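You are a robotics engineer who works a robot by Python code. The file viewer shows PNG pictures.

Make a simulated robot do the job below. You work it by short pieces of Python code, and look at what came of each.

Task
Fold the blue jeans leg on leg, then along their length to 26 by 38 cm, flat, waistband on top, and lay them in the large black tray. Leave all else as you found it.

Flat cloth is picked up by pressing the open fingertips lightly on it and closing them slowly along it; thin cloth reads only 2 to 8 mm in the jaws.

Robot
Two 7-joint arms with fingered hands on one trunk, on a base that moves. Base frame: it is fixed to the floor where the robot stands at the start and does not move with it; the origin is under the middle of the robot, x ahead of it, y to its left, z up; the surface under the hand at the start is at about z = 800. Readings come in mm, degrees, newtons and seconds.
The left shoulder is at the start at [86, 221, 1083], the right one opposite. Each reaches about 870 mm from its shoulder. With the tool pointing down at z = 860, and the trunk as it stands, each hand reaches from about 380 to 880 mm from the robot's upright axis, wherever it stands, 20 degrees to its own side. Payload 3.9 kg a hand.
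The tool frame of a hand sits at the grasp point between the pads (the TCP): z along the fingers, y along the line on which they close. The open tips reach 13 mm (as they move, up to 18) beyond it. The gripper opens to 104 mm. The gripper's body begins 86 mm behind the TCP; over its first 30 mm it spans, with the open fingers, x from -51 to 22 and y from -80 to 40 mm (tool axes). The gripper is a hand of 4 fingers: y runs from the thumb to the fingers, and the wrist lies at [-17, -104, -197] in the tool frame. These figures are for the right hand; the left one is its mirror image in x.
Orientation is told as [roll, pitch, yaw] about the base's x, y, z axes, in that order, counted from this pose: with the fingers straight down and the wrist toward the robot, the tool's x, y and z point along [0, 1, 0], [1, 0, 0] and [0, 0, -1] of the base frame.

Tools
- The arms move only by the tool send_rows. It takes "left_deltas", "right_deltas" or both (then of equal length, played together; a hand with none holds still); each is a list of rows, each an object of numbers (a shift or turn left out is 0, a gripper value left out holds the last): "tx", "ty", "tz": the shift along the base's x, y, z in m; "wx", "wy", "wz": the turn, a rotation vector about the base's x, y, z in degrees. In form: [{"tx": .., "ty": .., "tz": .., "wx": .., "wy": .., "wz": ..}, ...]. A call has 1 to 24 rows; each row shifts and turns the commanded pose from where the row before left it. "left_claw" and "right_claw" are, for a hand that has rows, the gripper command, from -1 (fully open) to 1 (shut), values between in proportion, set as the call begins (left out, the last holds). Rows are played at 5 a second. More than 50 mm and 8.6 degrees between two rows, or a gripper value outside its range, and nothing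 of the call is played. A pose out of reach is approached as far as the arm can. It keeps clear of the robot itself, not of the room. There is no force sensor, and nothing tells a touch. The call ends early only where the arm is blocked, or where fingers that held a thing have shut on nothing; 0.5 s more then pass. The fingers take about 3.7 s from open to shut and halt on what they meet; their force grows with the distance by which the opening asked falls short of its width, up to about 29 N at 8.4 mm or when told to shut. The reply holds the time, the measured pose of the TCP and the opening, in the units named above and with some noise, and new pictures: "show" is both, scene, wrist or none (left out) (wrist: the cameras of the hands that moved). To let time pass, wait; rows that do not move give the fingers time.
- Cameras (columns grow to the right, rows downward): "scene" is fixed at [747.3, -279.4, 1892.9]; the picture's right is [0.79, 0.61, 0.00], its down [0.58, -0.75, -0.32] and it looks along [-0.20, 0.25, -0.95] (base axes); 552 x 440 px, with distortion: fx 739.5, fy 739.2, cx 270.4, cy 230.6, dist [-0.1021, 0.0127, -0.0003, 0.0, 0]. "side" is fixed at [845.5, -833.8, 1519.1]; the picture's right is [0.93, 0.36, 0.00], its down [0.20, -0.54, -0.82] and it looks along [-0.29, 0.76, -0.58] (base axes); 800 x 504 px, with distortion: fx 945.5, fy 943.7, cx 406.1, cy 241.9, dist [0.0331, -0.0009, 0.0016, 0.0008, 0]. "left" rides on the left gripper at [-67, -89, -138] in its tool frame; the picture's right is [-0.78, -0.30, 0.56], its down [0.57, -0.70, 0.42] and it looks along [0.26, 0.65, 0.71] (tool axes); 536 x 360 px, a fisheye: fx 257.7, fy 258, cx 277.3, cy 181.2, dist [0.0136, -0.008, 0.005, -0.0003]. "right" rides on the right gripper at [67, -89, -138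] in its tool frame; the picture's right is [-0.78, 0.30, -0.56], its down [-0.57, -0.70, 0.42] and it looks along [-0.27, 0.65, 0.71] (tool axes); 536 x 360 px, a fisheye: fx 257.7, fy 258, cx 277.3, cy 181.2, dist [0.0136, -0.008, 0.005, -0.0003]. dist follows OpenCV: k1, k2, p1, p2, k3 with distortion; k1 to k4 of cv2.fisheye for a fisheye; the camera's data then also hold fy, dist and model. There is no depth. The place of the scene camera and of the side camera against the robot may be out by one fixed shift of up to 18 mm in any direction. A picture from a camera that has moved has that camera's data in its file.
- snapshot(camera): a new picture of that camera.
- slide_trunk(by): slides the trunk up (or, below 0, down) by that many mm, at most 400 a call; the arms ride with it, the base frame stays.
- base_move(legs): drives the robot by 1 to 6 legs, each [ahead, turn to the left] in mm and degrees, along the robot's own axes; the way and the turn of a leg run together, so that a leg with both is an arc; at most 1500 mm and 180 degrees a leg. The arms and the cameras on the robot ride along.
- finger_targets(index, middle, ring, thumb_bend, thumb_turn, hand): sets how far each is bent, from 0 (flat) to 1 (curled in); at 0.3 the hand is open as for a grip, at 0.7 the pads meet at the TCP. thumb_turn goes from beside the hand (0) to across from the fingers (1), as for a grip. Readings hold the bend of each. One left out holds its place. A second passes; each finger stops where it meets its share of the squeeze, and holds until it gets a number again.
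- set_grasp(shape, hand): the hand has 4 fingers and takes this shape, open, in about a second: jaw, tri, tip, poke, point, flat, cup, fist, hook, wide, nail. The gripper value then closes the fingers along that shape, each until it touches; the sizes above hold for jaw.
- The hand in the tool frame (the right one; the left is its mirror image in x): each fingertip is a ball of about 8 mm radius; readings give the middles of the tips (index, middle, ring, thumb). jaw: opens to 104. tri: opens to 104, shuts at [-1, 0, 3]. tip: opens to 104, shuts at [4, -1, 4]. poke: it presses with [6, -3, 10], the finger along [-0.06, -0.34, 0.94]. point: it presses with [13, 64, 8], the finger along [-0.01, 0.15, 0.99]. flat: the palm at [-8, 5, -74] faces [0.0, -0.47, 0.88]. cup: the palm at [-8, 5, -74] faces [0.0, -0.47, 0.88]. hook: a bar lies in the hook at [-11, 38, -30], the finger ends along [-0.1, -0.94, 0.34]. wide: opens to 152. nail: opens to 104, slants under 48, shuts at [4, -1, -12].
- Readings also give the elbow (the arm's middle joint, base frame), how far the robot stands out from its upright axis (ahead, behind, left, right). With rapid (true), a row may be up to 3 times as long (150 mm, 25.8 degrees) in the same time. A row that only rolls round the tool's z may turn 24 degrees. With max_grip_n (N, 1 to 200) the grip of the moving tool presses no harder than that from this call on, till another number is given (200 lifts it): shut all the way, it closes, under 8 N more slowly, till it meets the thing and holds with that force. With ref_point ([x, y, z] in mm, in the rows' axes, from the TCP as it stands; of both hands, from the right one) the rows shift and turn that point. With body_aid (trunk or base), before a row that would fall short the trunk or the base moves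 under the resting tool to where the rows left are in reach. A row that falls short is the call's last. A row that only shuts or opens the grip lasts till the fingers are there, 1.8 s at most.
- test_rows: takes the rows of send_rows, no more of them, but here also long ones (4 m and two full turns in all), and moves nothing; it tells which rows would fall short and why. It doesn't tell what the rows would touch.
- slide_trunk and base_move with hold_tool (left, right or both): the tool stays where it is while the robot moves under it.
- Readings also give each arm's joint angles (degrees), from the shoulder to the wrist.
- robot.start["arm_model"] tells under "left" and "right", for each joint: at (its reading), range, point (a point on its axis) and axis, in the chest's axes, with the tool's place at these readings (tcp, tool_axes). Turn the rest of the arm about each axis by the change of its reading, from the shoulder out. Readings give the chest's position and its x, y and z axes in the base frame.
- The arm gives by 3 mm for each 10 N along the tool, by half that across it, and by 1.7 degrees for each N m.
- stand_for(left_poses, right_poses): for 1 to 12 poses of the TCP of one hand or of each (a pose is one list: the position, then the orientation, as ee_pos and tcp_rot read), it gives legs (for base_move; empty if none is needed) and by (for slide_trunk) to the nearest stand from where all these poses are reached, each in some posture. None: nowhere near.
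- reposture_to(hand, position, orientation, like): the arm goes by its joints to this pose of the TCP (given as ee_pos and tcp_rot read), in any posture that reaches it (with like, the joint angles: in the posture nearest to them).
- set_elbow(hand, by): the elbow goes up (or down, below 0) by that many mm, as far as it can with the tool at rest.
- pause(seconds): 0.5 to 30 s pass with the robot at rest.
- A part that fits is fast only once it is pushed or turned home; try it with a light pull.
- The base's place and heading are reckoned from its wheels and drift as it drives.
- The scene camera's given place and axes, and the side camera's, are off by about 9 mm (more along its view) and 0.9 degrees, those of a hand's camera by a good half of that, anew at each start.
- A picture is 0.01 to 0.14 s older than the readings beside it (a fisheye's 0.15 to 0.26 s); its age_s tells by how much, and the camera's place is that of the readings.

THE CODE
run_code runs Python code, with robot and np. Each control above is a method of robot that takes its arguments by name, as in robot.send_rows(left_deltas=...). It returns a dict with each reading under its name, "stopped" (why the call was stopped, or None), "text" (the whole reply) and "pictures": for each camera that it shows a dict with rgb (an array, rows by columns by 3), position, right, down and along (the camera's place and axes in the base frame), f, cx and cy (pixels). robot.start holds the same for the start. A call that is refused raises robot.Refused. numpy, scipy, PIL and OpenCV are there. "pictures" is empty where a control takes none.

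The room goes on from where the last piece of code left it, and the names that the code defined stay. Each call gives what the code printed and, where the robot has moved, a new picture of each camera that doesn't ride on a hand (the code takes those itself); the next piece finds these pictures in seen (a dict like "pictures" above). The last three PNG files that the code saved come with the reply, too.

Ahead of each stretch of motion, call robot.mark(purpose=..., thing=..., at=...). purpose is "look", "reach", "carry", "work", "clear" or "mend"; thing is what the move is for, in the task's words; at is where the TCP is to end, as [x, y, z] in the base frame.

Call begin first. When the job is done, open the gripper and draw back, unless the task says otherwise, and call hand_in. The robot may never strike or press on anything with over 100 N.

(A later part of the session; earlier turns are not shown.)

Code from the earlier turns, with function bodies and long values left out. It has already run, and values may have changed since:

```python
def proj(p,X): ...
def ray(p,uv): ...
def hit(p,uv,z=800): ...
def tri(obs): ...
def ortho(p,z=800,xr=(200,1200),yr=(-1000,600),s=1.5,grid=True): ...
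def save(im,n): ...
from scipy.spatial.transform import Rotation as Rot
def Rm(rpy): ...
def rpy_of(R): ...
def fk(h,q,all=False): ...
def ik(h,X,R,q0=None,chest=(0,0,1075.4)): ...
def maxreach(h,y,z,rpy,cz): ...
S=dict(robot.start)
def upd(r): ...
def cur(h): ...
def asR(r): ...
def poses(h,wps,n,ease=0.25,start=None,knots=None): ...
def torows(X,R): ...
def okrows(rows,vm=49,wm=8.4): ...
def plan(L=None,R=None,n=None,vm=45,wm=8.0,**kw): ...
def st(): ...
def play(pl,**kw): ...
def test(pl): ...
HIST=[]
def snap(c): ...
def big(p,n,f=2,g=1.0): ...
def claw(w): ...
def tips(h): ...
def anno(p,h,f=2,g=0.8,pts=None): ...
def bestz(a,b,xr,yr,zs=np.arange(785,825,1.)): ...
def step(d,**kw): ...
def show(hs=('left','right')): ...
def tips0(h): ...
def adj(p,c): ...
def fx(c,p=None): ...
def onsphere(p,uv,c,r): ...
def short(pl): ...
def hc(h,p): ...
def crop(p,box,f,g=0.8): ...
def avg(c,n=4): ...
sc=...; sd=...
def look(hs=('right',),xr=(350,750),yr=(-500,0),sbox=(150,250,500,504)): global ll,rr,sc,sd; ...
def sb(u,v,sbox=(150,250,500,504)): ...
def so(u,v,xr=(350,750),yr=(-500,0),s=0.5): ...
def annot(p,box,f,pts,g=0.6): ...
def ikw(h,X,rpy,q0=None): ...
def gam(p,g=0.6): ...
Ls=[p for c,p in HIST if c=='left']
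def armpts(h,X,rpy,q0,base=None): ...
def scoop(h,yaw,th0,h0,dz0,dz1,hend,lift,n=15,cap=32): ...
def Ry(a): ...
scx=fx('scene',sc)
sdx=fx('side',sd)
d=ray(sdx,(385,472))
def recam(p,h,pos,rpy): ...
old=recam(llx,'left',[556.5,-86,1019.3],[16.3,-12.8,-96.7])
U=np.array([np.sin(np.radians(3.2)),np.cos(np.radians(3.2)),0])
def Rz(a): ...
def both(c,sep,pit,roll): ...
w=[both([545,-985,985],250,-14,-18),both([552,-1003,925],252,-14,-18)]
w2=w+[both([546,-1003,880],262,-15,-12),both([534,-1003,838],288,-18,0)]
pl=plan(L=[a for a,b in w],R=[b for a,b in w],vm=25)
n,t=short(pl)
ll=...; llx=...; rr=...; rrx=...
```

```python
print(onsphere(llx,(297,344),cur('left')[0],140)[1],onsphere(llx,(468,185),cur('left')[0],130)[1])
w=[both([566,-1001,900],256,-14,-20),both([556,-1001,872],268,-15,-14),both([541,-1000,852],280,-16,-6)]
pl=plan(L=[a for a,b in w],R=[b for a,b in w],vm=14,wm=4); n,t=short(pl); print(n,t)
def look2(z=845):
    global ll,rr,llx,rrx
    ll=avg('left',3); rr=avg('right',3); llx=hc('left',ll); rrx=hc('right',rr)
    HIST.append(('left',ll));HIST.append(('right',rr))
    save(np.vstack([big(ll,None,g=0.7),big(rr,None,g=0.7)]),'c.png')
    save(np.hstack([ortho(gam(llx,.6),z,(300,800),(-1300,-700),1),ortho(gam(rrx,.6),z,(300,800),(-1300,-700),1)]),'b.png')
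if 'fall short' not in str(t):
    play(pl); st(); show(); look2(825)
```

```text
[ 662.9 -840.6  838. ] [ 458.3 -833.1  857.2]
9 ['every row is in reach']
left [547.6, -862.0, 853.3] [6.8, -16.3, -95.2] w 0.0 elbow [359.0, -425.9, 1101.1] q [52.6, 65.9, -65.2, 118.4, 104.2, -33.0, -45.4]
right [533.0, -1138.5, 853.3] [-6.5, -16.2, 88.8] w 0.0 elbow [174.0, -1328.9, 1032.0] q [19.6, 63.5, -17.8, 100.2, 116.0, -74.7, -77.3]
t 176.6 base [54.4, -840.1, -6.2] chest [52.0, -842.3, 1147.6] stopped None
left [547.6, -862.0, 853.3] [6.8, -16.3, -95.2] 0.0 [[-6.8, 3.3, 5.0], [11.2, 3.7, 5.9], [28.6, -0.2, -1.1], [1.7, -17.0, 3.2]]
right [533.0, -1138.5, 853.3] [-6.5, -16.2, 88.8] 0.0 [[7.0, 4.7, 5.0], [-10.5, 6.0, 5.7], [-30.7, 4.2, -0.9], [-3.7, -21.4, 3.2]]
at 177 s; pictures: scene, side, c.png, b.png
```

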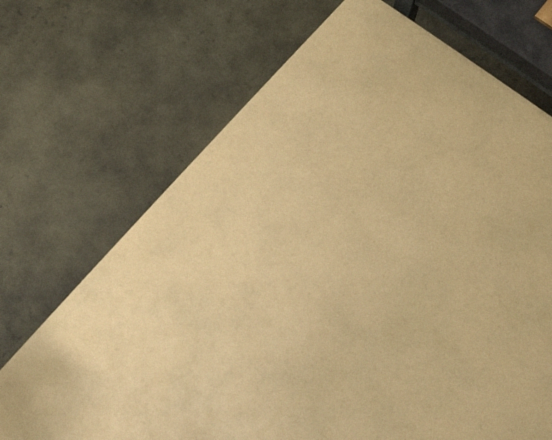

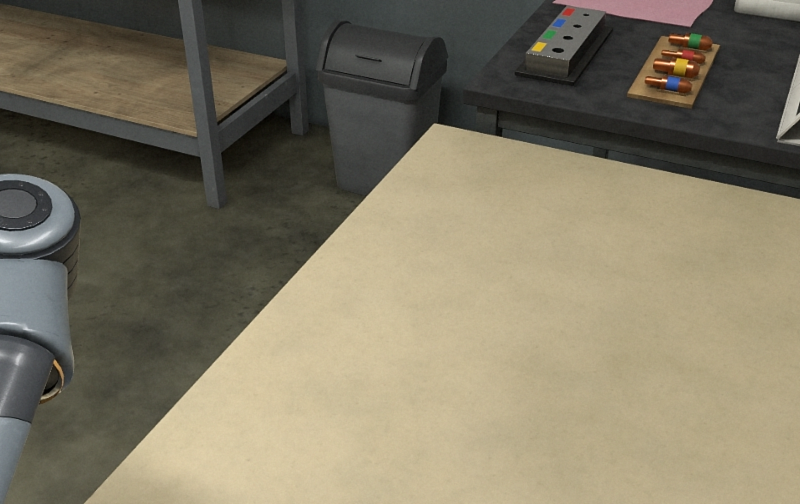

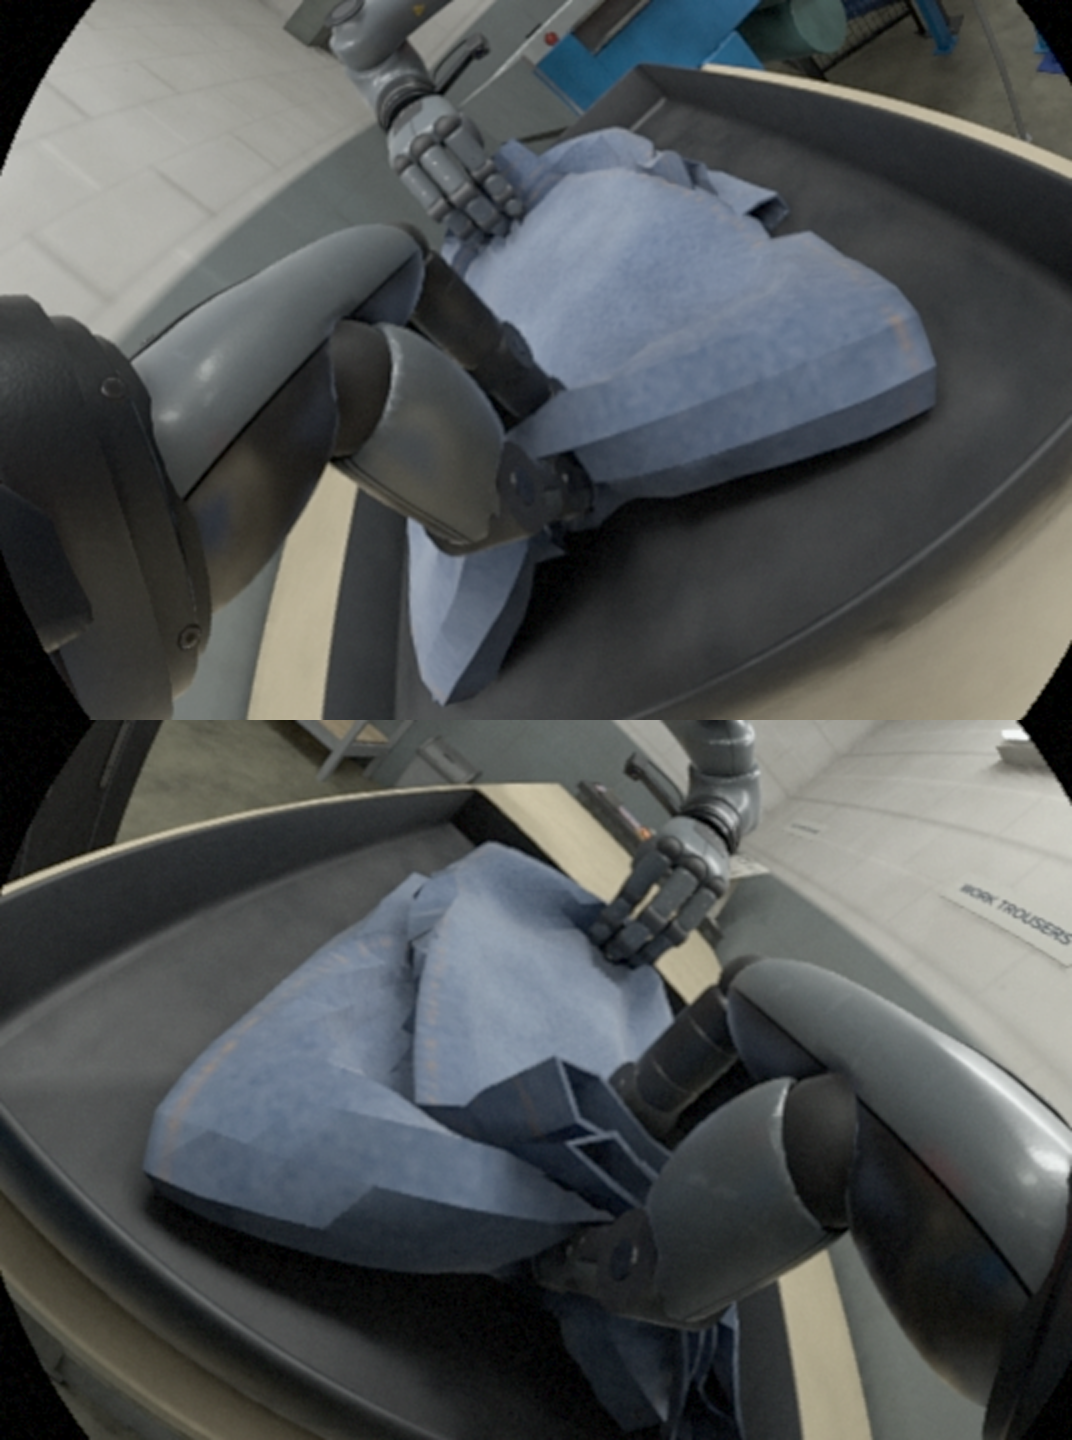

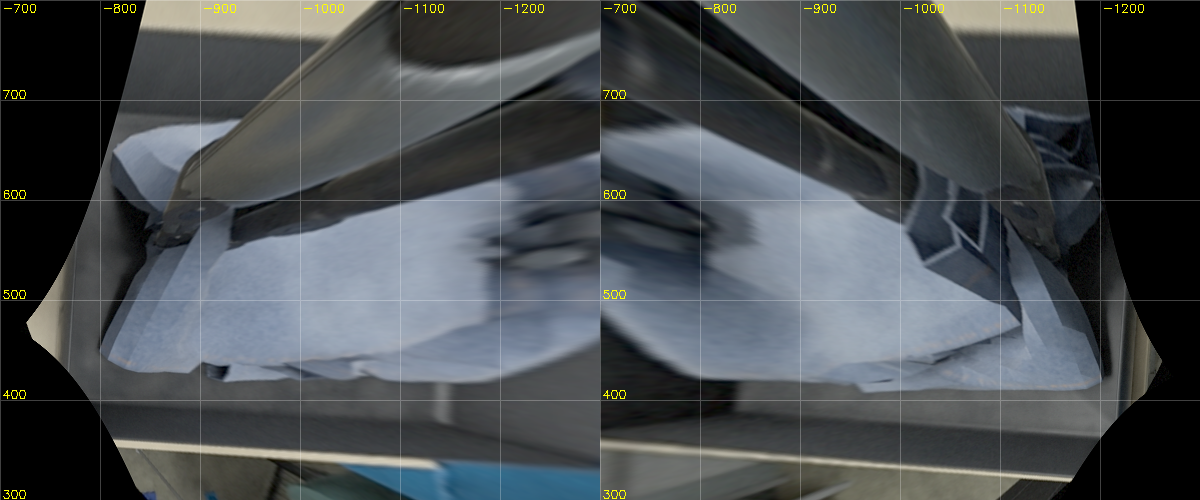

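```python
w=[both([531,-1000,832],286,-16,0)]
pl=plan(L=[a for a,b in w],R=[b for a,b in w],vm=10,wm=4); n,t=short(pl); print(n,t)
play(pl); st()
robot.mark(purpose='clear',thing='folded blue jeans',at=[520,-1180,960])
w=[both([531,-1000,836],292,-15,0),both([531,-1000,843],312,-12,0)]
pl=plan(L=[a for a,b in w],R=[b for a,b in w],n=12,ease=0,knots=[.6,1])
play(pl,left_claw=claw(66),right_claw=claw(66)); st(); show(); print(tips('left'),tips('right')); look2(825)
```

```text
3 ['every row is in reach']
left [538.6, -859.0, 833.8] [0.2, -16.6, -93.5] w 0.0 elbow [360.9, -432.0, 1087.9] q [50.9, 63.3, -64.2, 114.2, 110.0, -37.1, -48.1]
right [524.3, -1139.9, 836.8] [-0.6, -16.5, 86.8] w 0.0 elbow [180.0, -1325.0, 1027.9] q [20.9, 62.1, -20.1, 96.8, 116.3, -77.5, -75.2]
t 177.7 base [54.5, -840.1, -6.2] chest [51.6, -842.0, 1147.8] stopped None
left [540.7, -839.7, 840.1] [-0.2, -11.2, -92.9] w 65.2 elbow [360.9, -426.9, 1104.8] q [53.9, 66.0, -66.0, 116.3, 106.2, -39.9, -42.0]
right [520.7, -1159.8, 839.3] [0.7, -11.1, 86.6] w 41.4 elbow [182.0, -1331.0, 1043.2] q [22.6, 65.2, -22.0, 97.6, 114.4, -78.6, -72.9]
t 180.5 base [54.4, -840.1, -6.2] chest [51.7, -842.1, 1147.3] stopped None
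left [540.7, -839.7, 840.1] [-0.2, -11.2, -92.9] 65.2 [[-10.5, 41.1, 3.7], [11.2, 41.1, 4.2], [32.7, 39.3, 0.9], [-0.8, -42.2, 3.6]]
right [520.7, -1159.8, 839.3] [0.7, -11.1, 86.6] 41.4 [[8.9, 25.6, 3.7], [-10.5, 27.9, 4.0], [-30.9, 22.5, 1.4], [0.3, -29.4, 2.9]]
[[ 528.1 -880.1  844.5]
 [ 549.8 -881.4  843.9]
 [ 571.4 -880.1  846.7]
 [ 541.9 -799.   828.4]] [[  513.3 -1133.5   840.7]
 [  532.8 -1132.3   840.6]
 [  552.9 -1139.2   841.9]
 [  518.7 -1188.    830.8]]
at 181 s; pictures: scene, side, c.png, b.png
```

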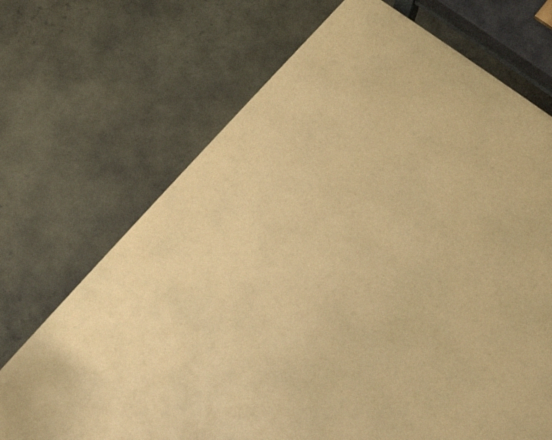

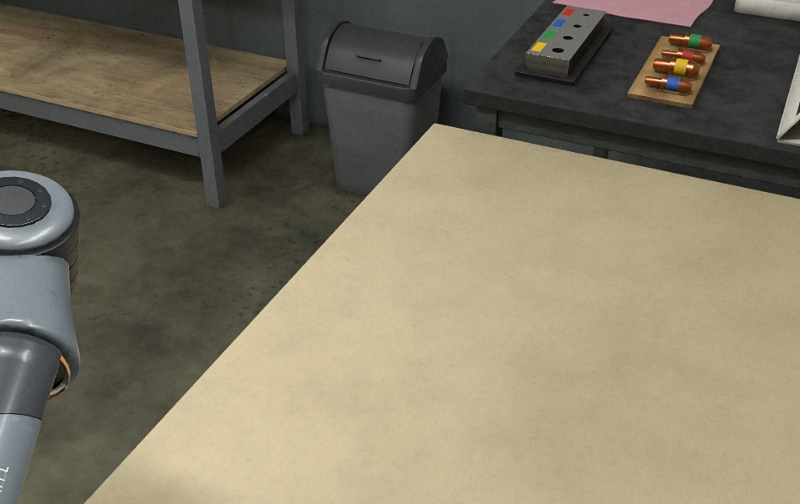

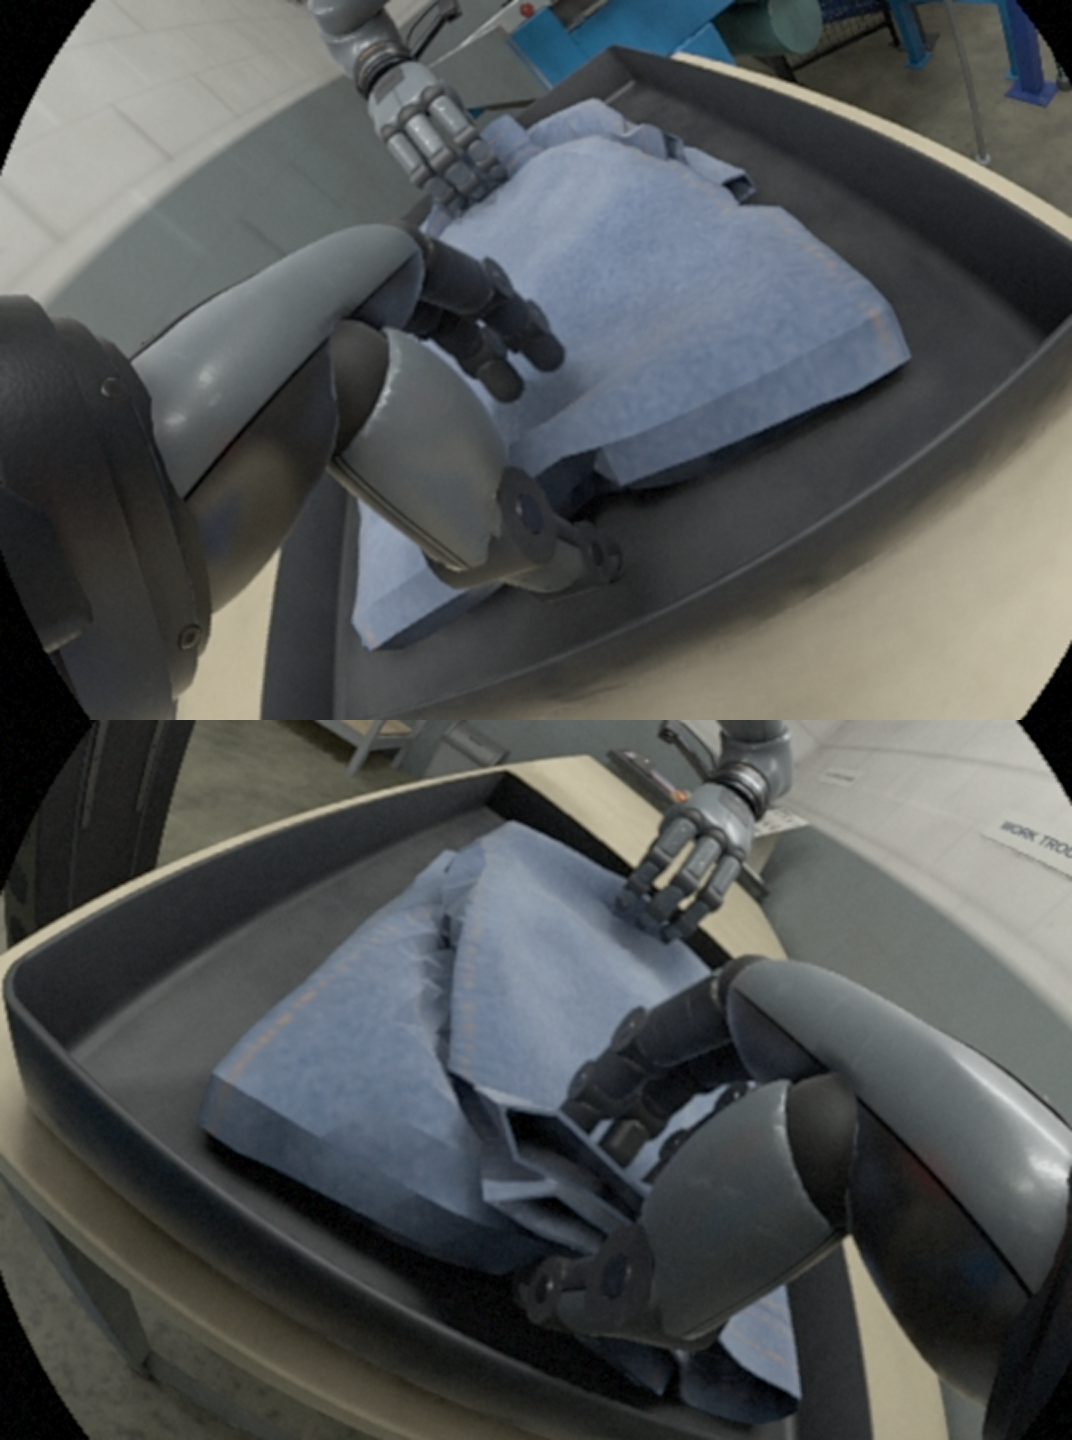

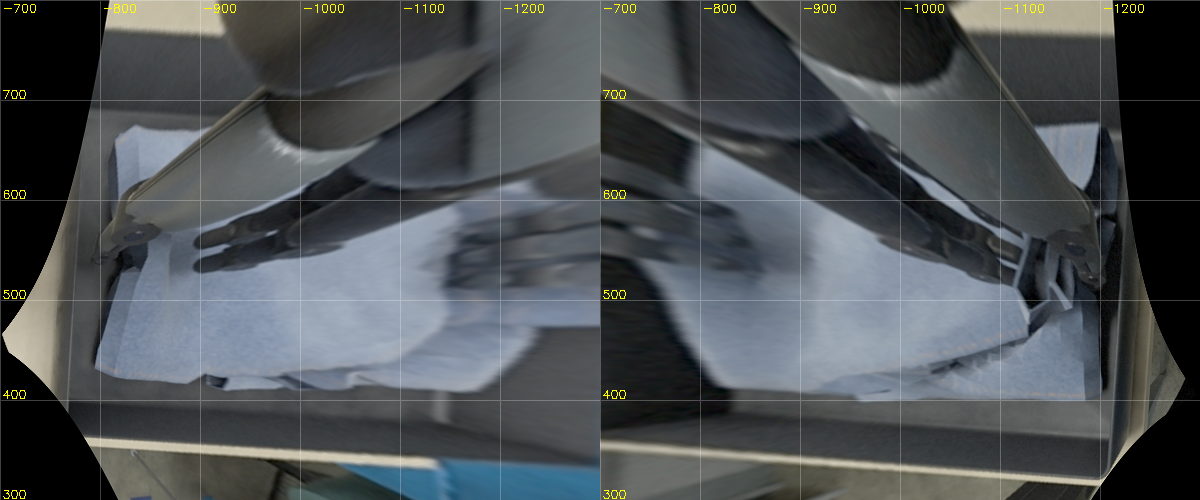

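```python
import inspect
st()
look2(810)
```

```text
left [540.7, -839.7, 840.1] [-0.2, -11.2, -92.9] w 65.2 elbow [360.9, -426.9, 1104.8] q [53.9, 66.0, -66.0, 116.3, 106.2, -39.9, -42.0]
right [520.7, -1159.8, 839.3] [0.7, -11.1, 86.6] w 41.4 elbow [182.0, -1331.0, 1043.2] q [22.6, 65.2, -22.0, 97.6, 114.4, -78.6, -72.9]
t 180.5 base [54.4, -840.1, -6.2] chest [51.7, -842.1, 1147.3] stopped None
at 181 s; pictures: c.png, b.png
```

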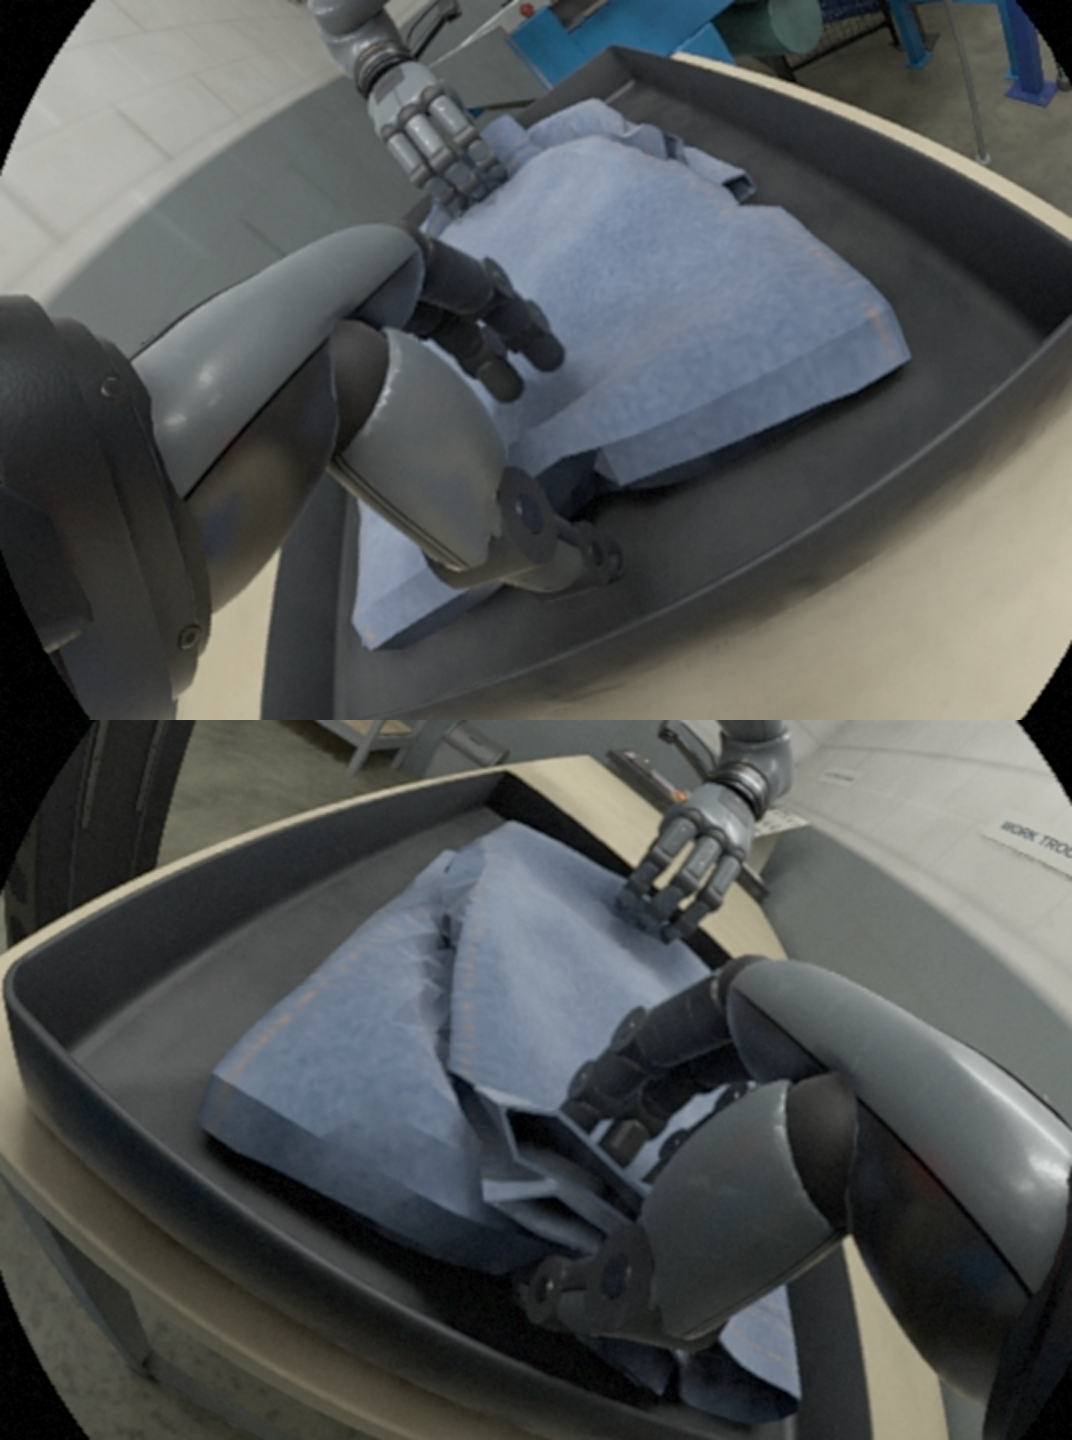

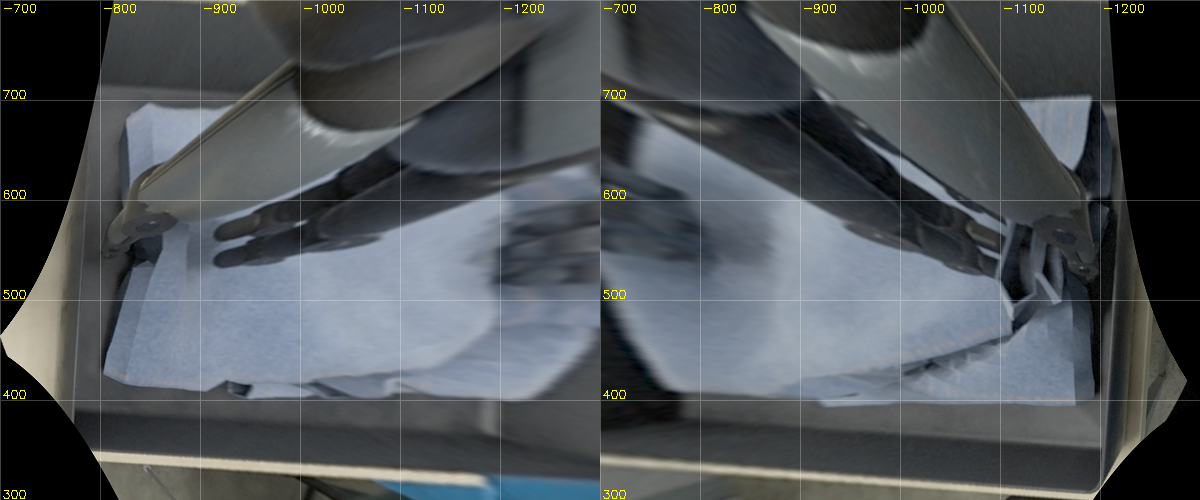

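```python
print(tips('left').round(),tips('right').round())
pl_,Rl=cur('left'); pr_,Rr=cur('right')
Lw=[(pl_+np.array([0,4,18]),Rl),(pl_+np.array([0,10,70]),Rl),(pl_+np.array([0,25,170]),Rl)]
Rw=[(pr_+np.array([0,-7,14]),Rr),(pr_+np.array([0,-12,70]),Rr),(pr_+np.array([5,-12,170]),Rr)]
pl=plan(L=Lw,R=Rw,vm=25)
print(short(pl))
for a,b in zip(pl['left_deltas'],pl['right_deltas']): print({k:round(v,4) for k,v in a.items()},{k:round(v,4) for k,v in b.items()})
```

```text
[[ 528. -880.  844.]
 [ 550. -881.  844.]
 [ 571. -880.  847.]
 [ 542. -799.  828.]] [[  513. -1134.   841.]
 [  533. -1132.   841.]
 [  553. -1139.   842.]
 [  519. -1188.   831.]]
(9, ['every row is in reach'])
{'tx': 0.0, 'ty': 0.0021, 'tz': 0.0084, 'wx': 0.0, 'wy': 0.0, 'wz': 0.0} {'tx': 0.0, 'ty': -0.0046, 'tz': 0.0076, 'wx': 0.0, 'wy': 0.0, 'wz': 0.0}
{'tx': 0.0, 'ty': 0.0032, 'tz': 0.0187, 'wx': 0.0, 'wy': 0.0, 'wz': 0.0} {'tx': 0.0, 'ty': -0.0042, 'tz': 0.0179, 'wx': 0.0, 'wy': 0.0, 'wz': 0.0}
{'tx': 0.0, 'ty': 0.0025, 'tz': 0.0232, 'wx': 0.0, 'wy': 0.0, 'wz': 0.0} {'tx': 0.0, 'ty': -0.0024, 'tz': 0.0234, 'wx': 0.0, 'wy': 0.0, 'wz': 0.0}
{'tx': 0.0, 'ty': 0.0026, 'tz': 0.0232, 'wx': 0.0, 'wy': 0.0, 'wz': 0.0} {'tx': 0.0, 'ty': -0.0007, 'tz': 0.0235, 'wx': 0.0, 'wy': 0.0, 'wz': 0.0}
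{'tx': 0.0, 'ty': 0.0031, 'tz': 0.0231, 'wx': 0.0, 'wy': 0.0, 'wz': 0.0} {'tx': 0.0004, 'ty': 0.0, 'tz': 0.0233, 'wx': 0.0, 'wy': 0.0, 'wz': 0.0}
{'tx': 0.0, 'ty': 0.0033, 'tz': 0.0231, 'wx': 0.0, 'wy': 0.0, 'wz': 0.0} {'tx': 0.001, 'ty': 0.0, 'tz': 0.0233, 'wx': 0.0, 'wy': 0.0, 'wz': 0.0}
{'tx': 0.0, 'ty': 0.0036, 'tz': 0.023, 'wx': 0.0, 'wy': 0.0, 'wz': 0.0} {'tx': 0.0015, 'ty': 0.0, 'tz': 0.0233, 'wx': 0.0, 'wy': 0.0, 'wz': 0.0}
{'tx': 0.0, 'ty': 0.0031, 'tz': 0.0188, 'wx': 0.0, 'wy': 0.0, 'wz': 0.0} {'tx': 0.0014, 'ty': 0.0, 'tz': 0.019, 'wx': 0.0, 'wy': 0.0, 'wz': 0.0}
{'tx': 0.0, 'ty': 0.0015, 'tz': 0.0086, 'wx': 0.0, 'wy': 0.0, 'wz': 0.0} {'tx': 0.0007, 'ty': 0.0, 'tz': 0.0087, 'wx': 0.0, 'wy': 0.0, 'wz': 0.0}
at 181 s; pictures: scene, side
```

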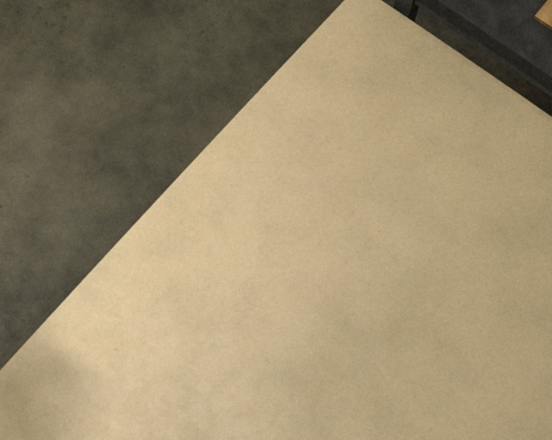

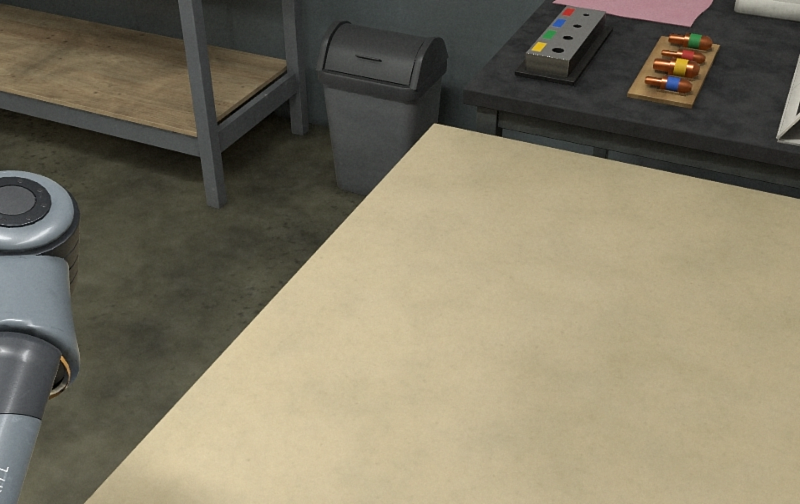

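```python
robot.mark(purpose='clear',thing='blue jeans',at=[526,-1172,1009])
r=play(pl,left_claw=claw(84),right_claw=claw(84))
st(); print(tips('left').round(),tips('right').round())
look2(825)
```

```text
left [540.3, -814.6, 1011.4] [-0.3, -11.1, -93.0] w 83.0 elbow [341.0, -404.0, 1179.1] q [64.0, 78.1, -51.5, 121.8, 123.3, -53.8, -36.3]
right [525.6, -1172.5, 1008.8] [0.7, -11.1, 86.4] w 85.3 elbow [194.1, -1344.9, 1103.0] q [32.7, 73.5, -12.0, 99.6, 125.5, -89.8, -60.0]
t 182.8 base [54.4, -840.1, -6.2] chest [51.7, -842.2, 1147.6] stopped None
[[ 527. -864. 1017.]
 [ 548. -864. 1017.]
 [ 572. -865. 1020.]
 [ 542. -766.  999.]] [[  518. -1123.  1015.]
 [  540. -1123.  1014.]
 [  562. -1126.  1017.]
 [  522. -1222.   996.]]
at 183 s; pictures: scene, side, c.png, b.png
```

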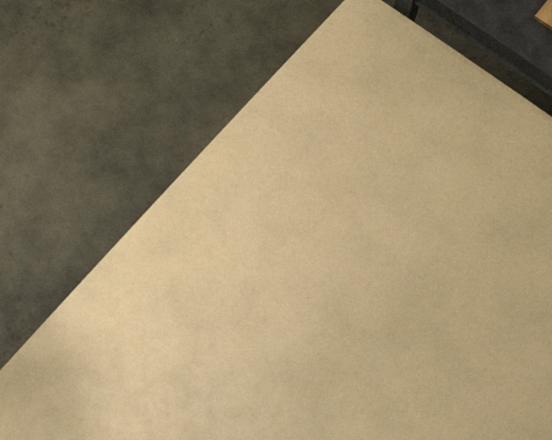

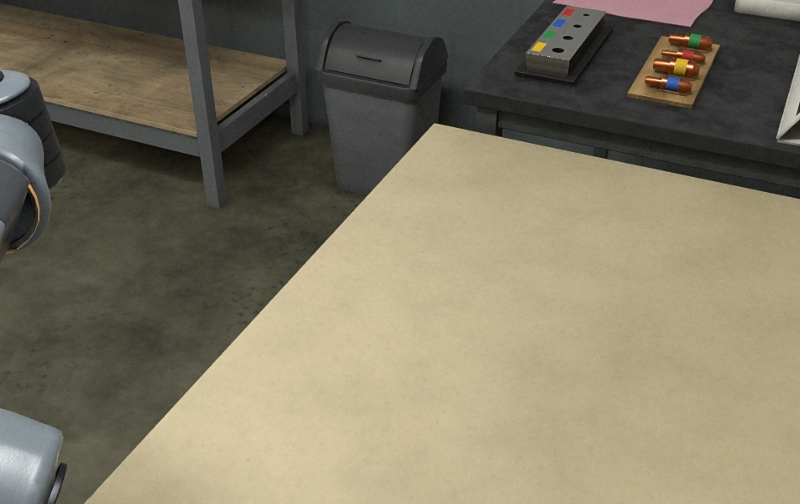

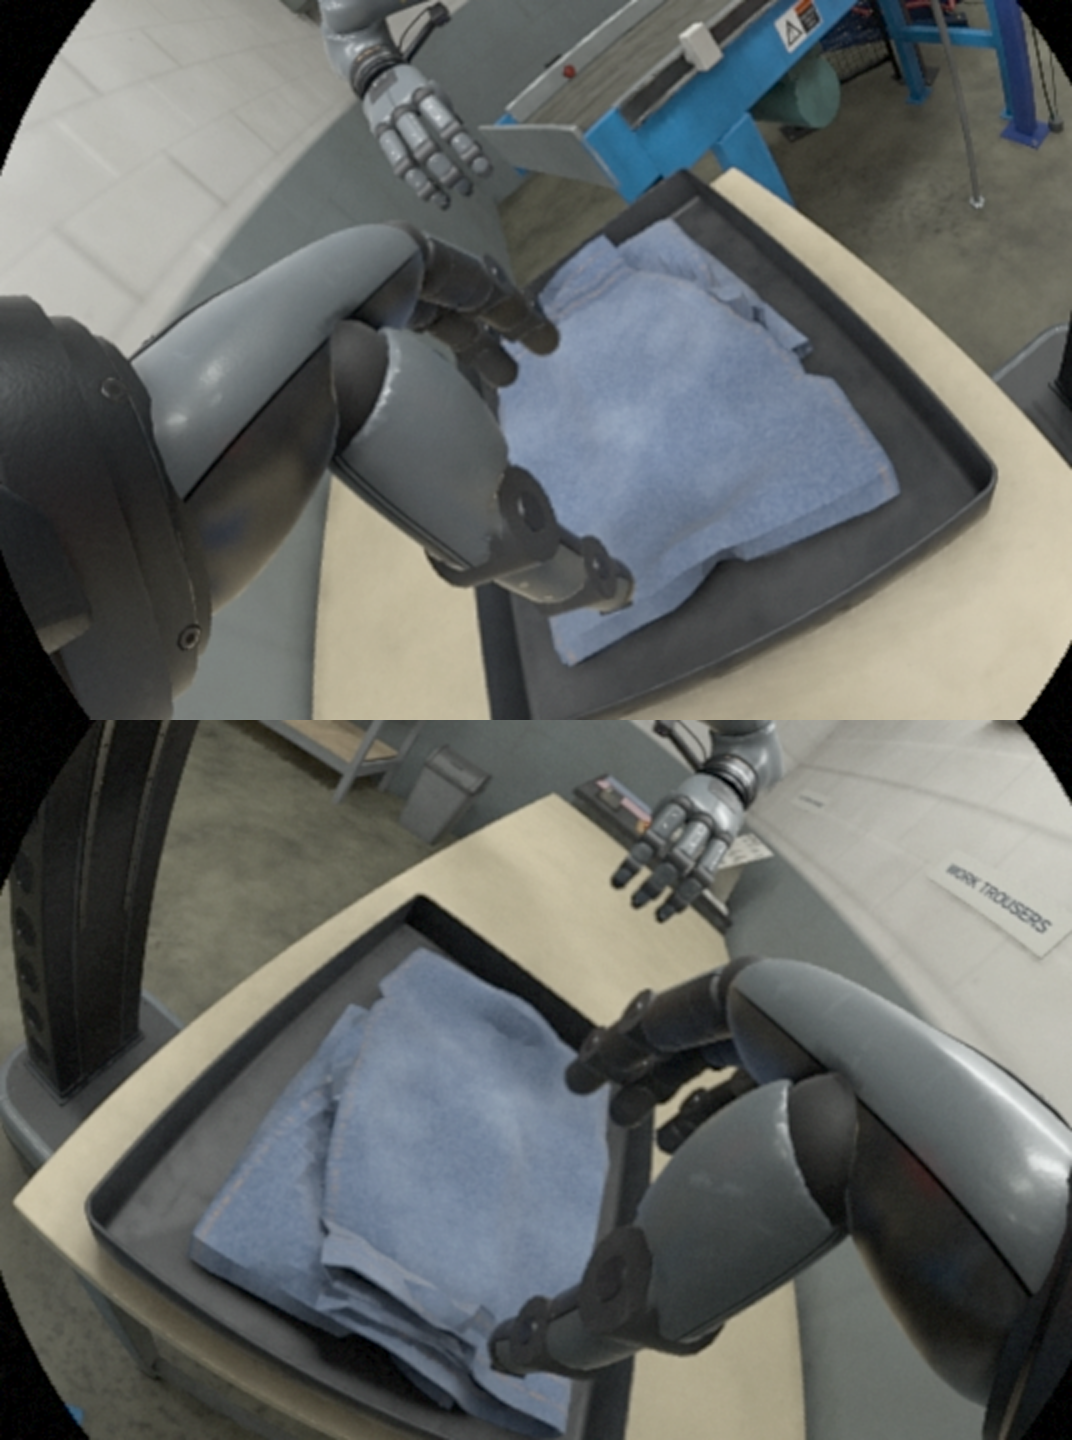

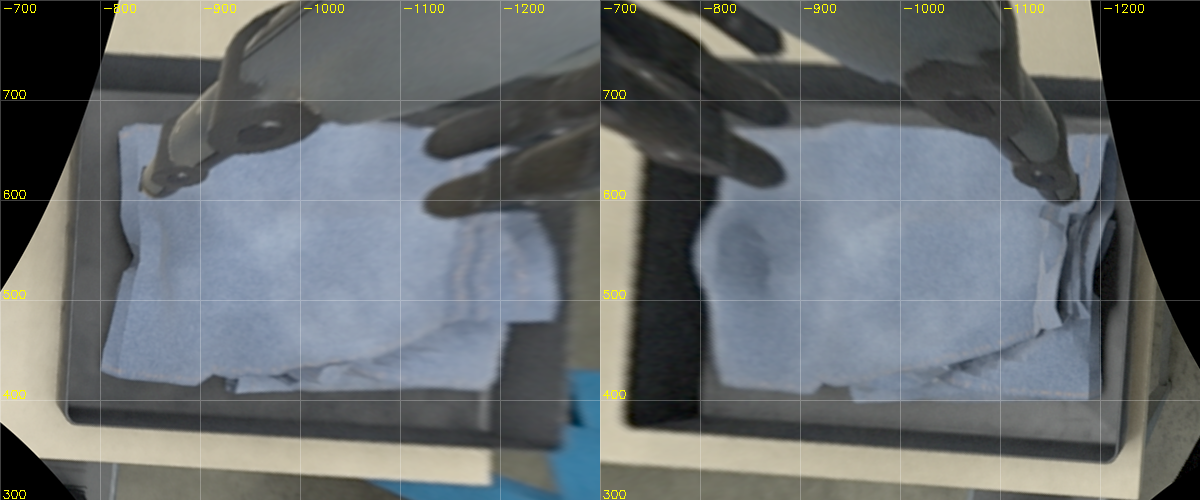

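```python
ll=avg('left',8); rr=avg('right',8); llx=hc('left',ll); rrx=hc('right',rr)
from PIL import Image
import cv2
def zoom(p,box,s=8,g=0.8):
    x0,y0,x1,y1=box
    im=p['rgb'][y0:y1,x0:x1].astype(np.float32)
    lo,hi=np.percentile(im,1),np.percentile(im,99.7)
    im=np.clip((im-lo)/(hi-lo),0,1)**g*255
    im=cv2.resize(im,None,fx=s,fy=s,interpolation=cv2.INTER_CUBIC).clip(0,255).astype(np.uint8).copy()
    for x in range((x0+9)//10*10,x1,10):
        X=int((x-x0+.5)*s); cv2.line(im,(X,0),(X,8),(255,255,0),1); cv2.putText(im,str(x),(X-12,20),0,0.35,(255,255,0),1)
    for y in range((y0+9)//10*10,y1,10):
        Y=int((y-y0+.5)*s); cv2.line(im,(0,Y),(8,Y),(255,255,0),1); cv2.putText(im,str(y),(10,Y+4),0,0.35,(255,255,0),1)
    return im
save(zoom(ll,(250,95,420,200),7),'a.png')
save(zoom(rr,(130,225,310,360),7),'b.png')
```

```text
at 183 s; pictures: a.png, b.png
```

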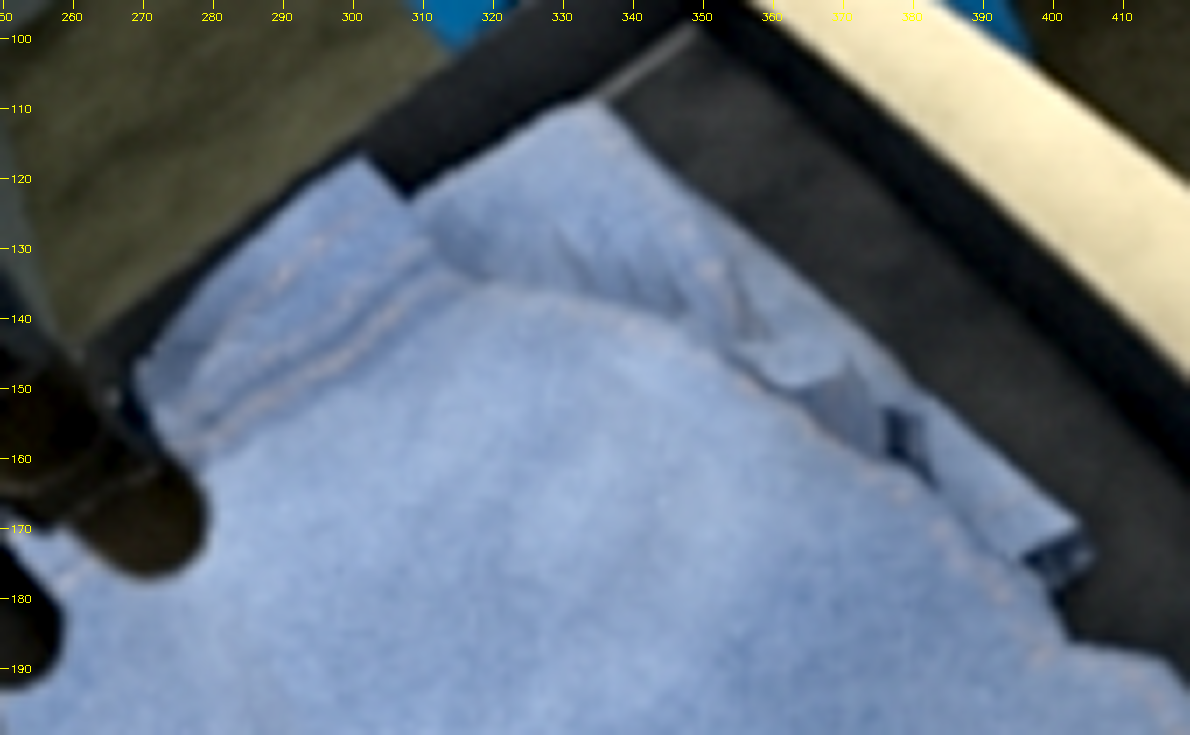

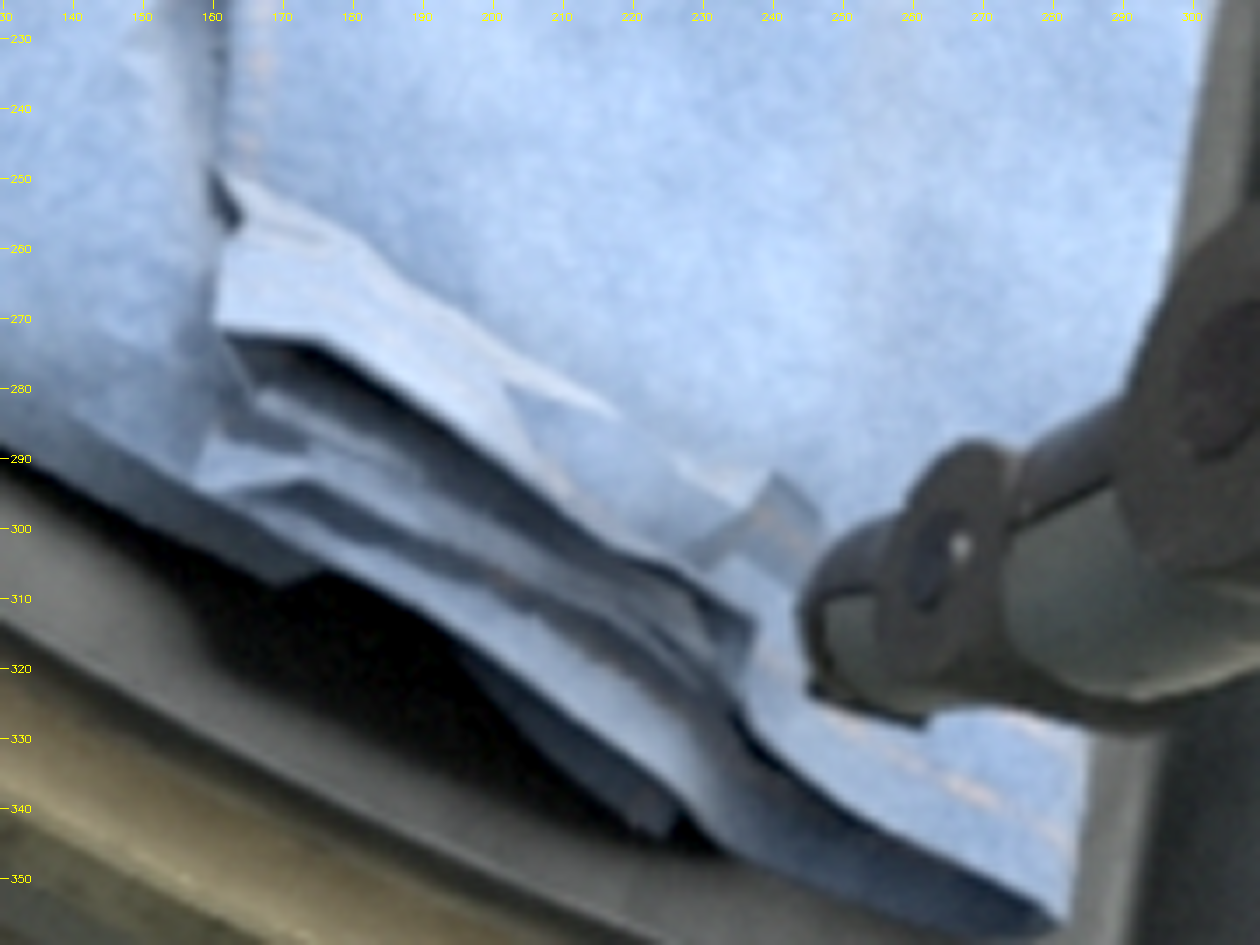

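```python
pairs={'wb corner':((301,117),(161,271.5)),'wb base':((311,129),(160,249)),'wb base2':((318,135),(166,246)),'wb far bend':((269,147),(237,313)),'knee near corner':((335,109),(97,260)),'left near corner':((448,244),(210,114))}
for k,(a,b) in pairs.items():
    X,e=tri([(llx,np.array(a,float)),(rrx,np.array(b,float))]); print(k,X.round(),np.round(e,1))
print(llx['position'],rrx['position'])
save(zoom(ll,(230,70,520,350),4),'a.png')
save(zoom(rr,(30,70,340,360),4),'b.png')
ims=[]
for z in (830,840,850,860):
    a=ortho(gam(llx,.8),z,(380,720),(-1260,-760),1,grid=False); b=ortho(gam(rrx,.8),z,(380,720),(-1260,-760),1,grid=False)
    ims.append(np.hstack([a,b]))
save(np.vstack(ims),'c.png')
```

```text
wb corner [  476. -1178.   864.] [4.2 4.2]
wb base [  471. -1146.   845.] [9. 9.]
wb base2 [  472. -1132.   833.] [4.4 4.4]
wb far bend [  574. -1180.   855.] [1.7 1.7]
knee near corner [  406. -1190.   821.] [3.1 3.1]
left near corner [ 422. -808.  813.] [5.9 5.9]
[ 483.  -694.3 1126.4] [  446.5 -1281.9  1125. ]
at 183 s; pictures: a.png, b.png, c.png
```

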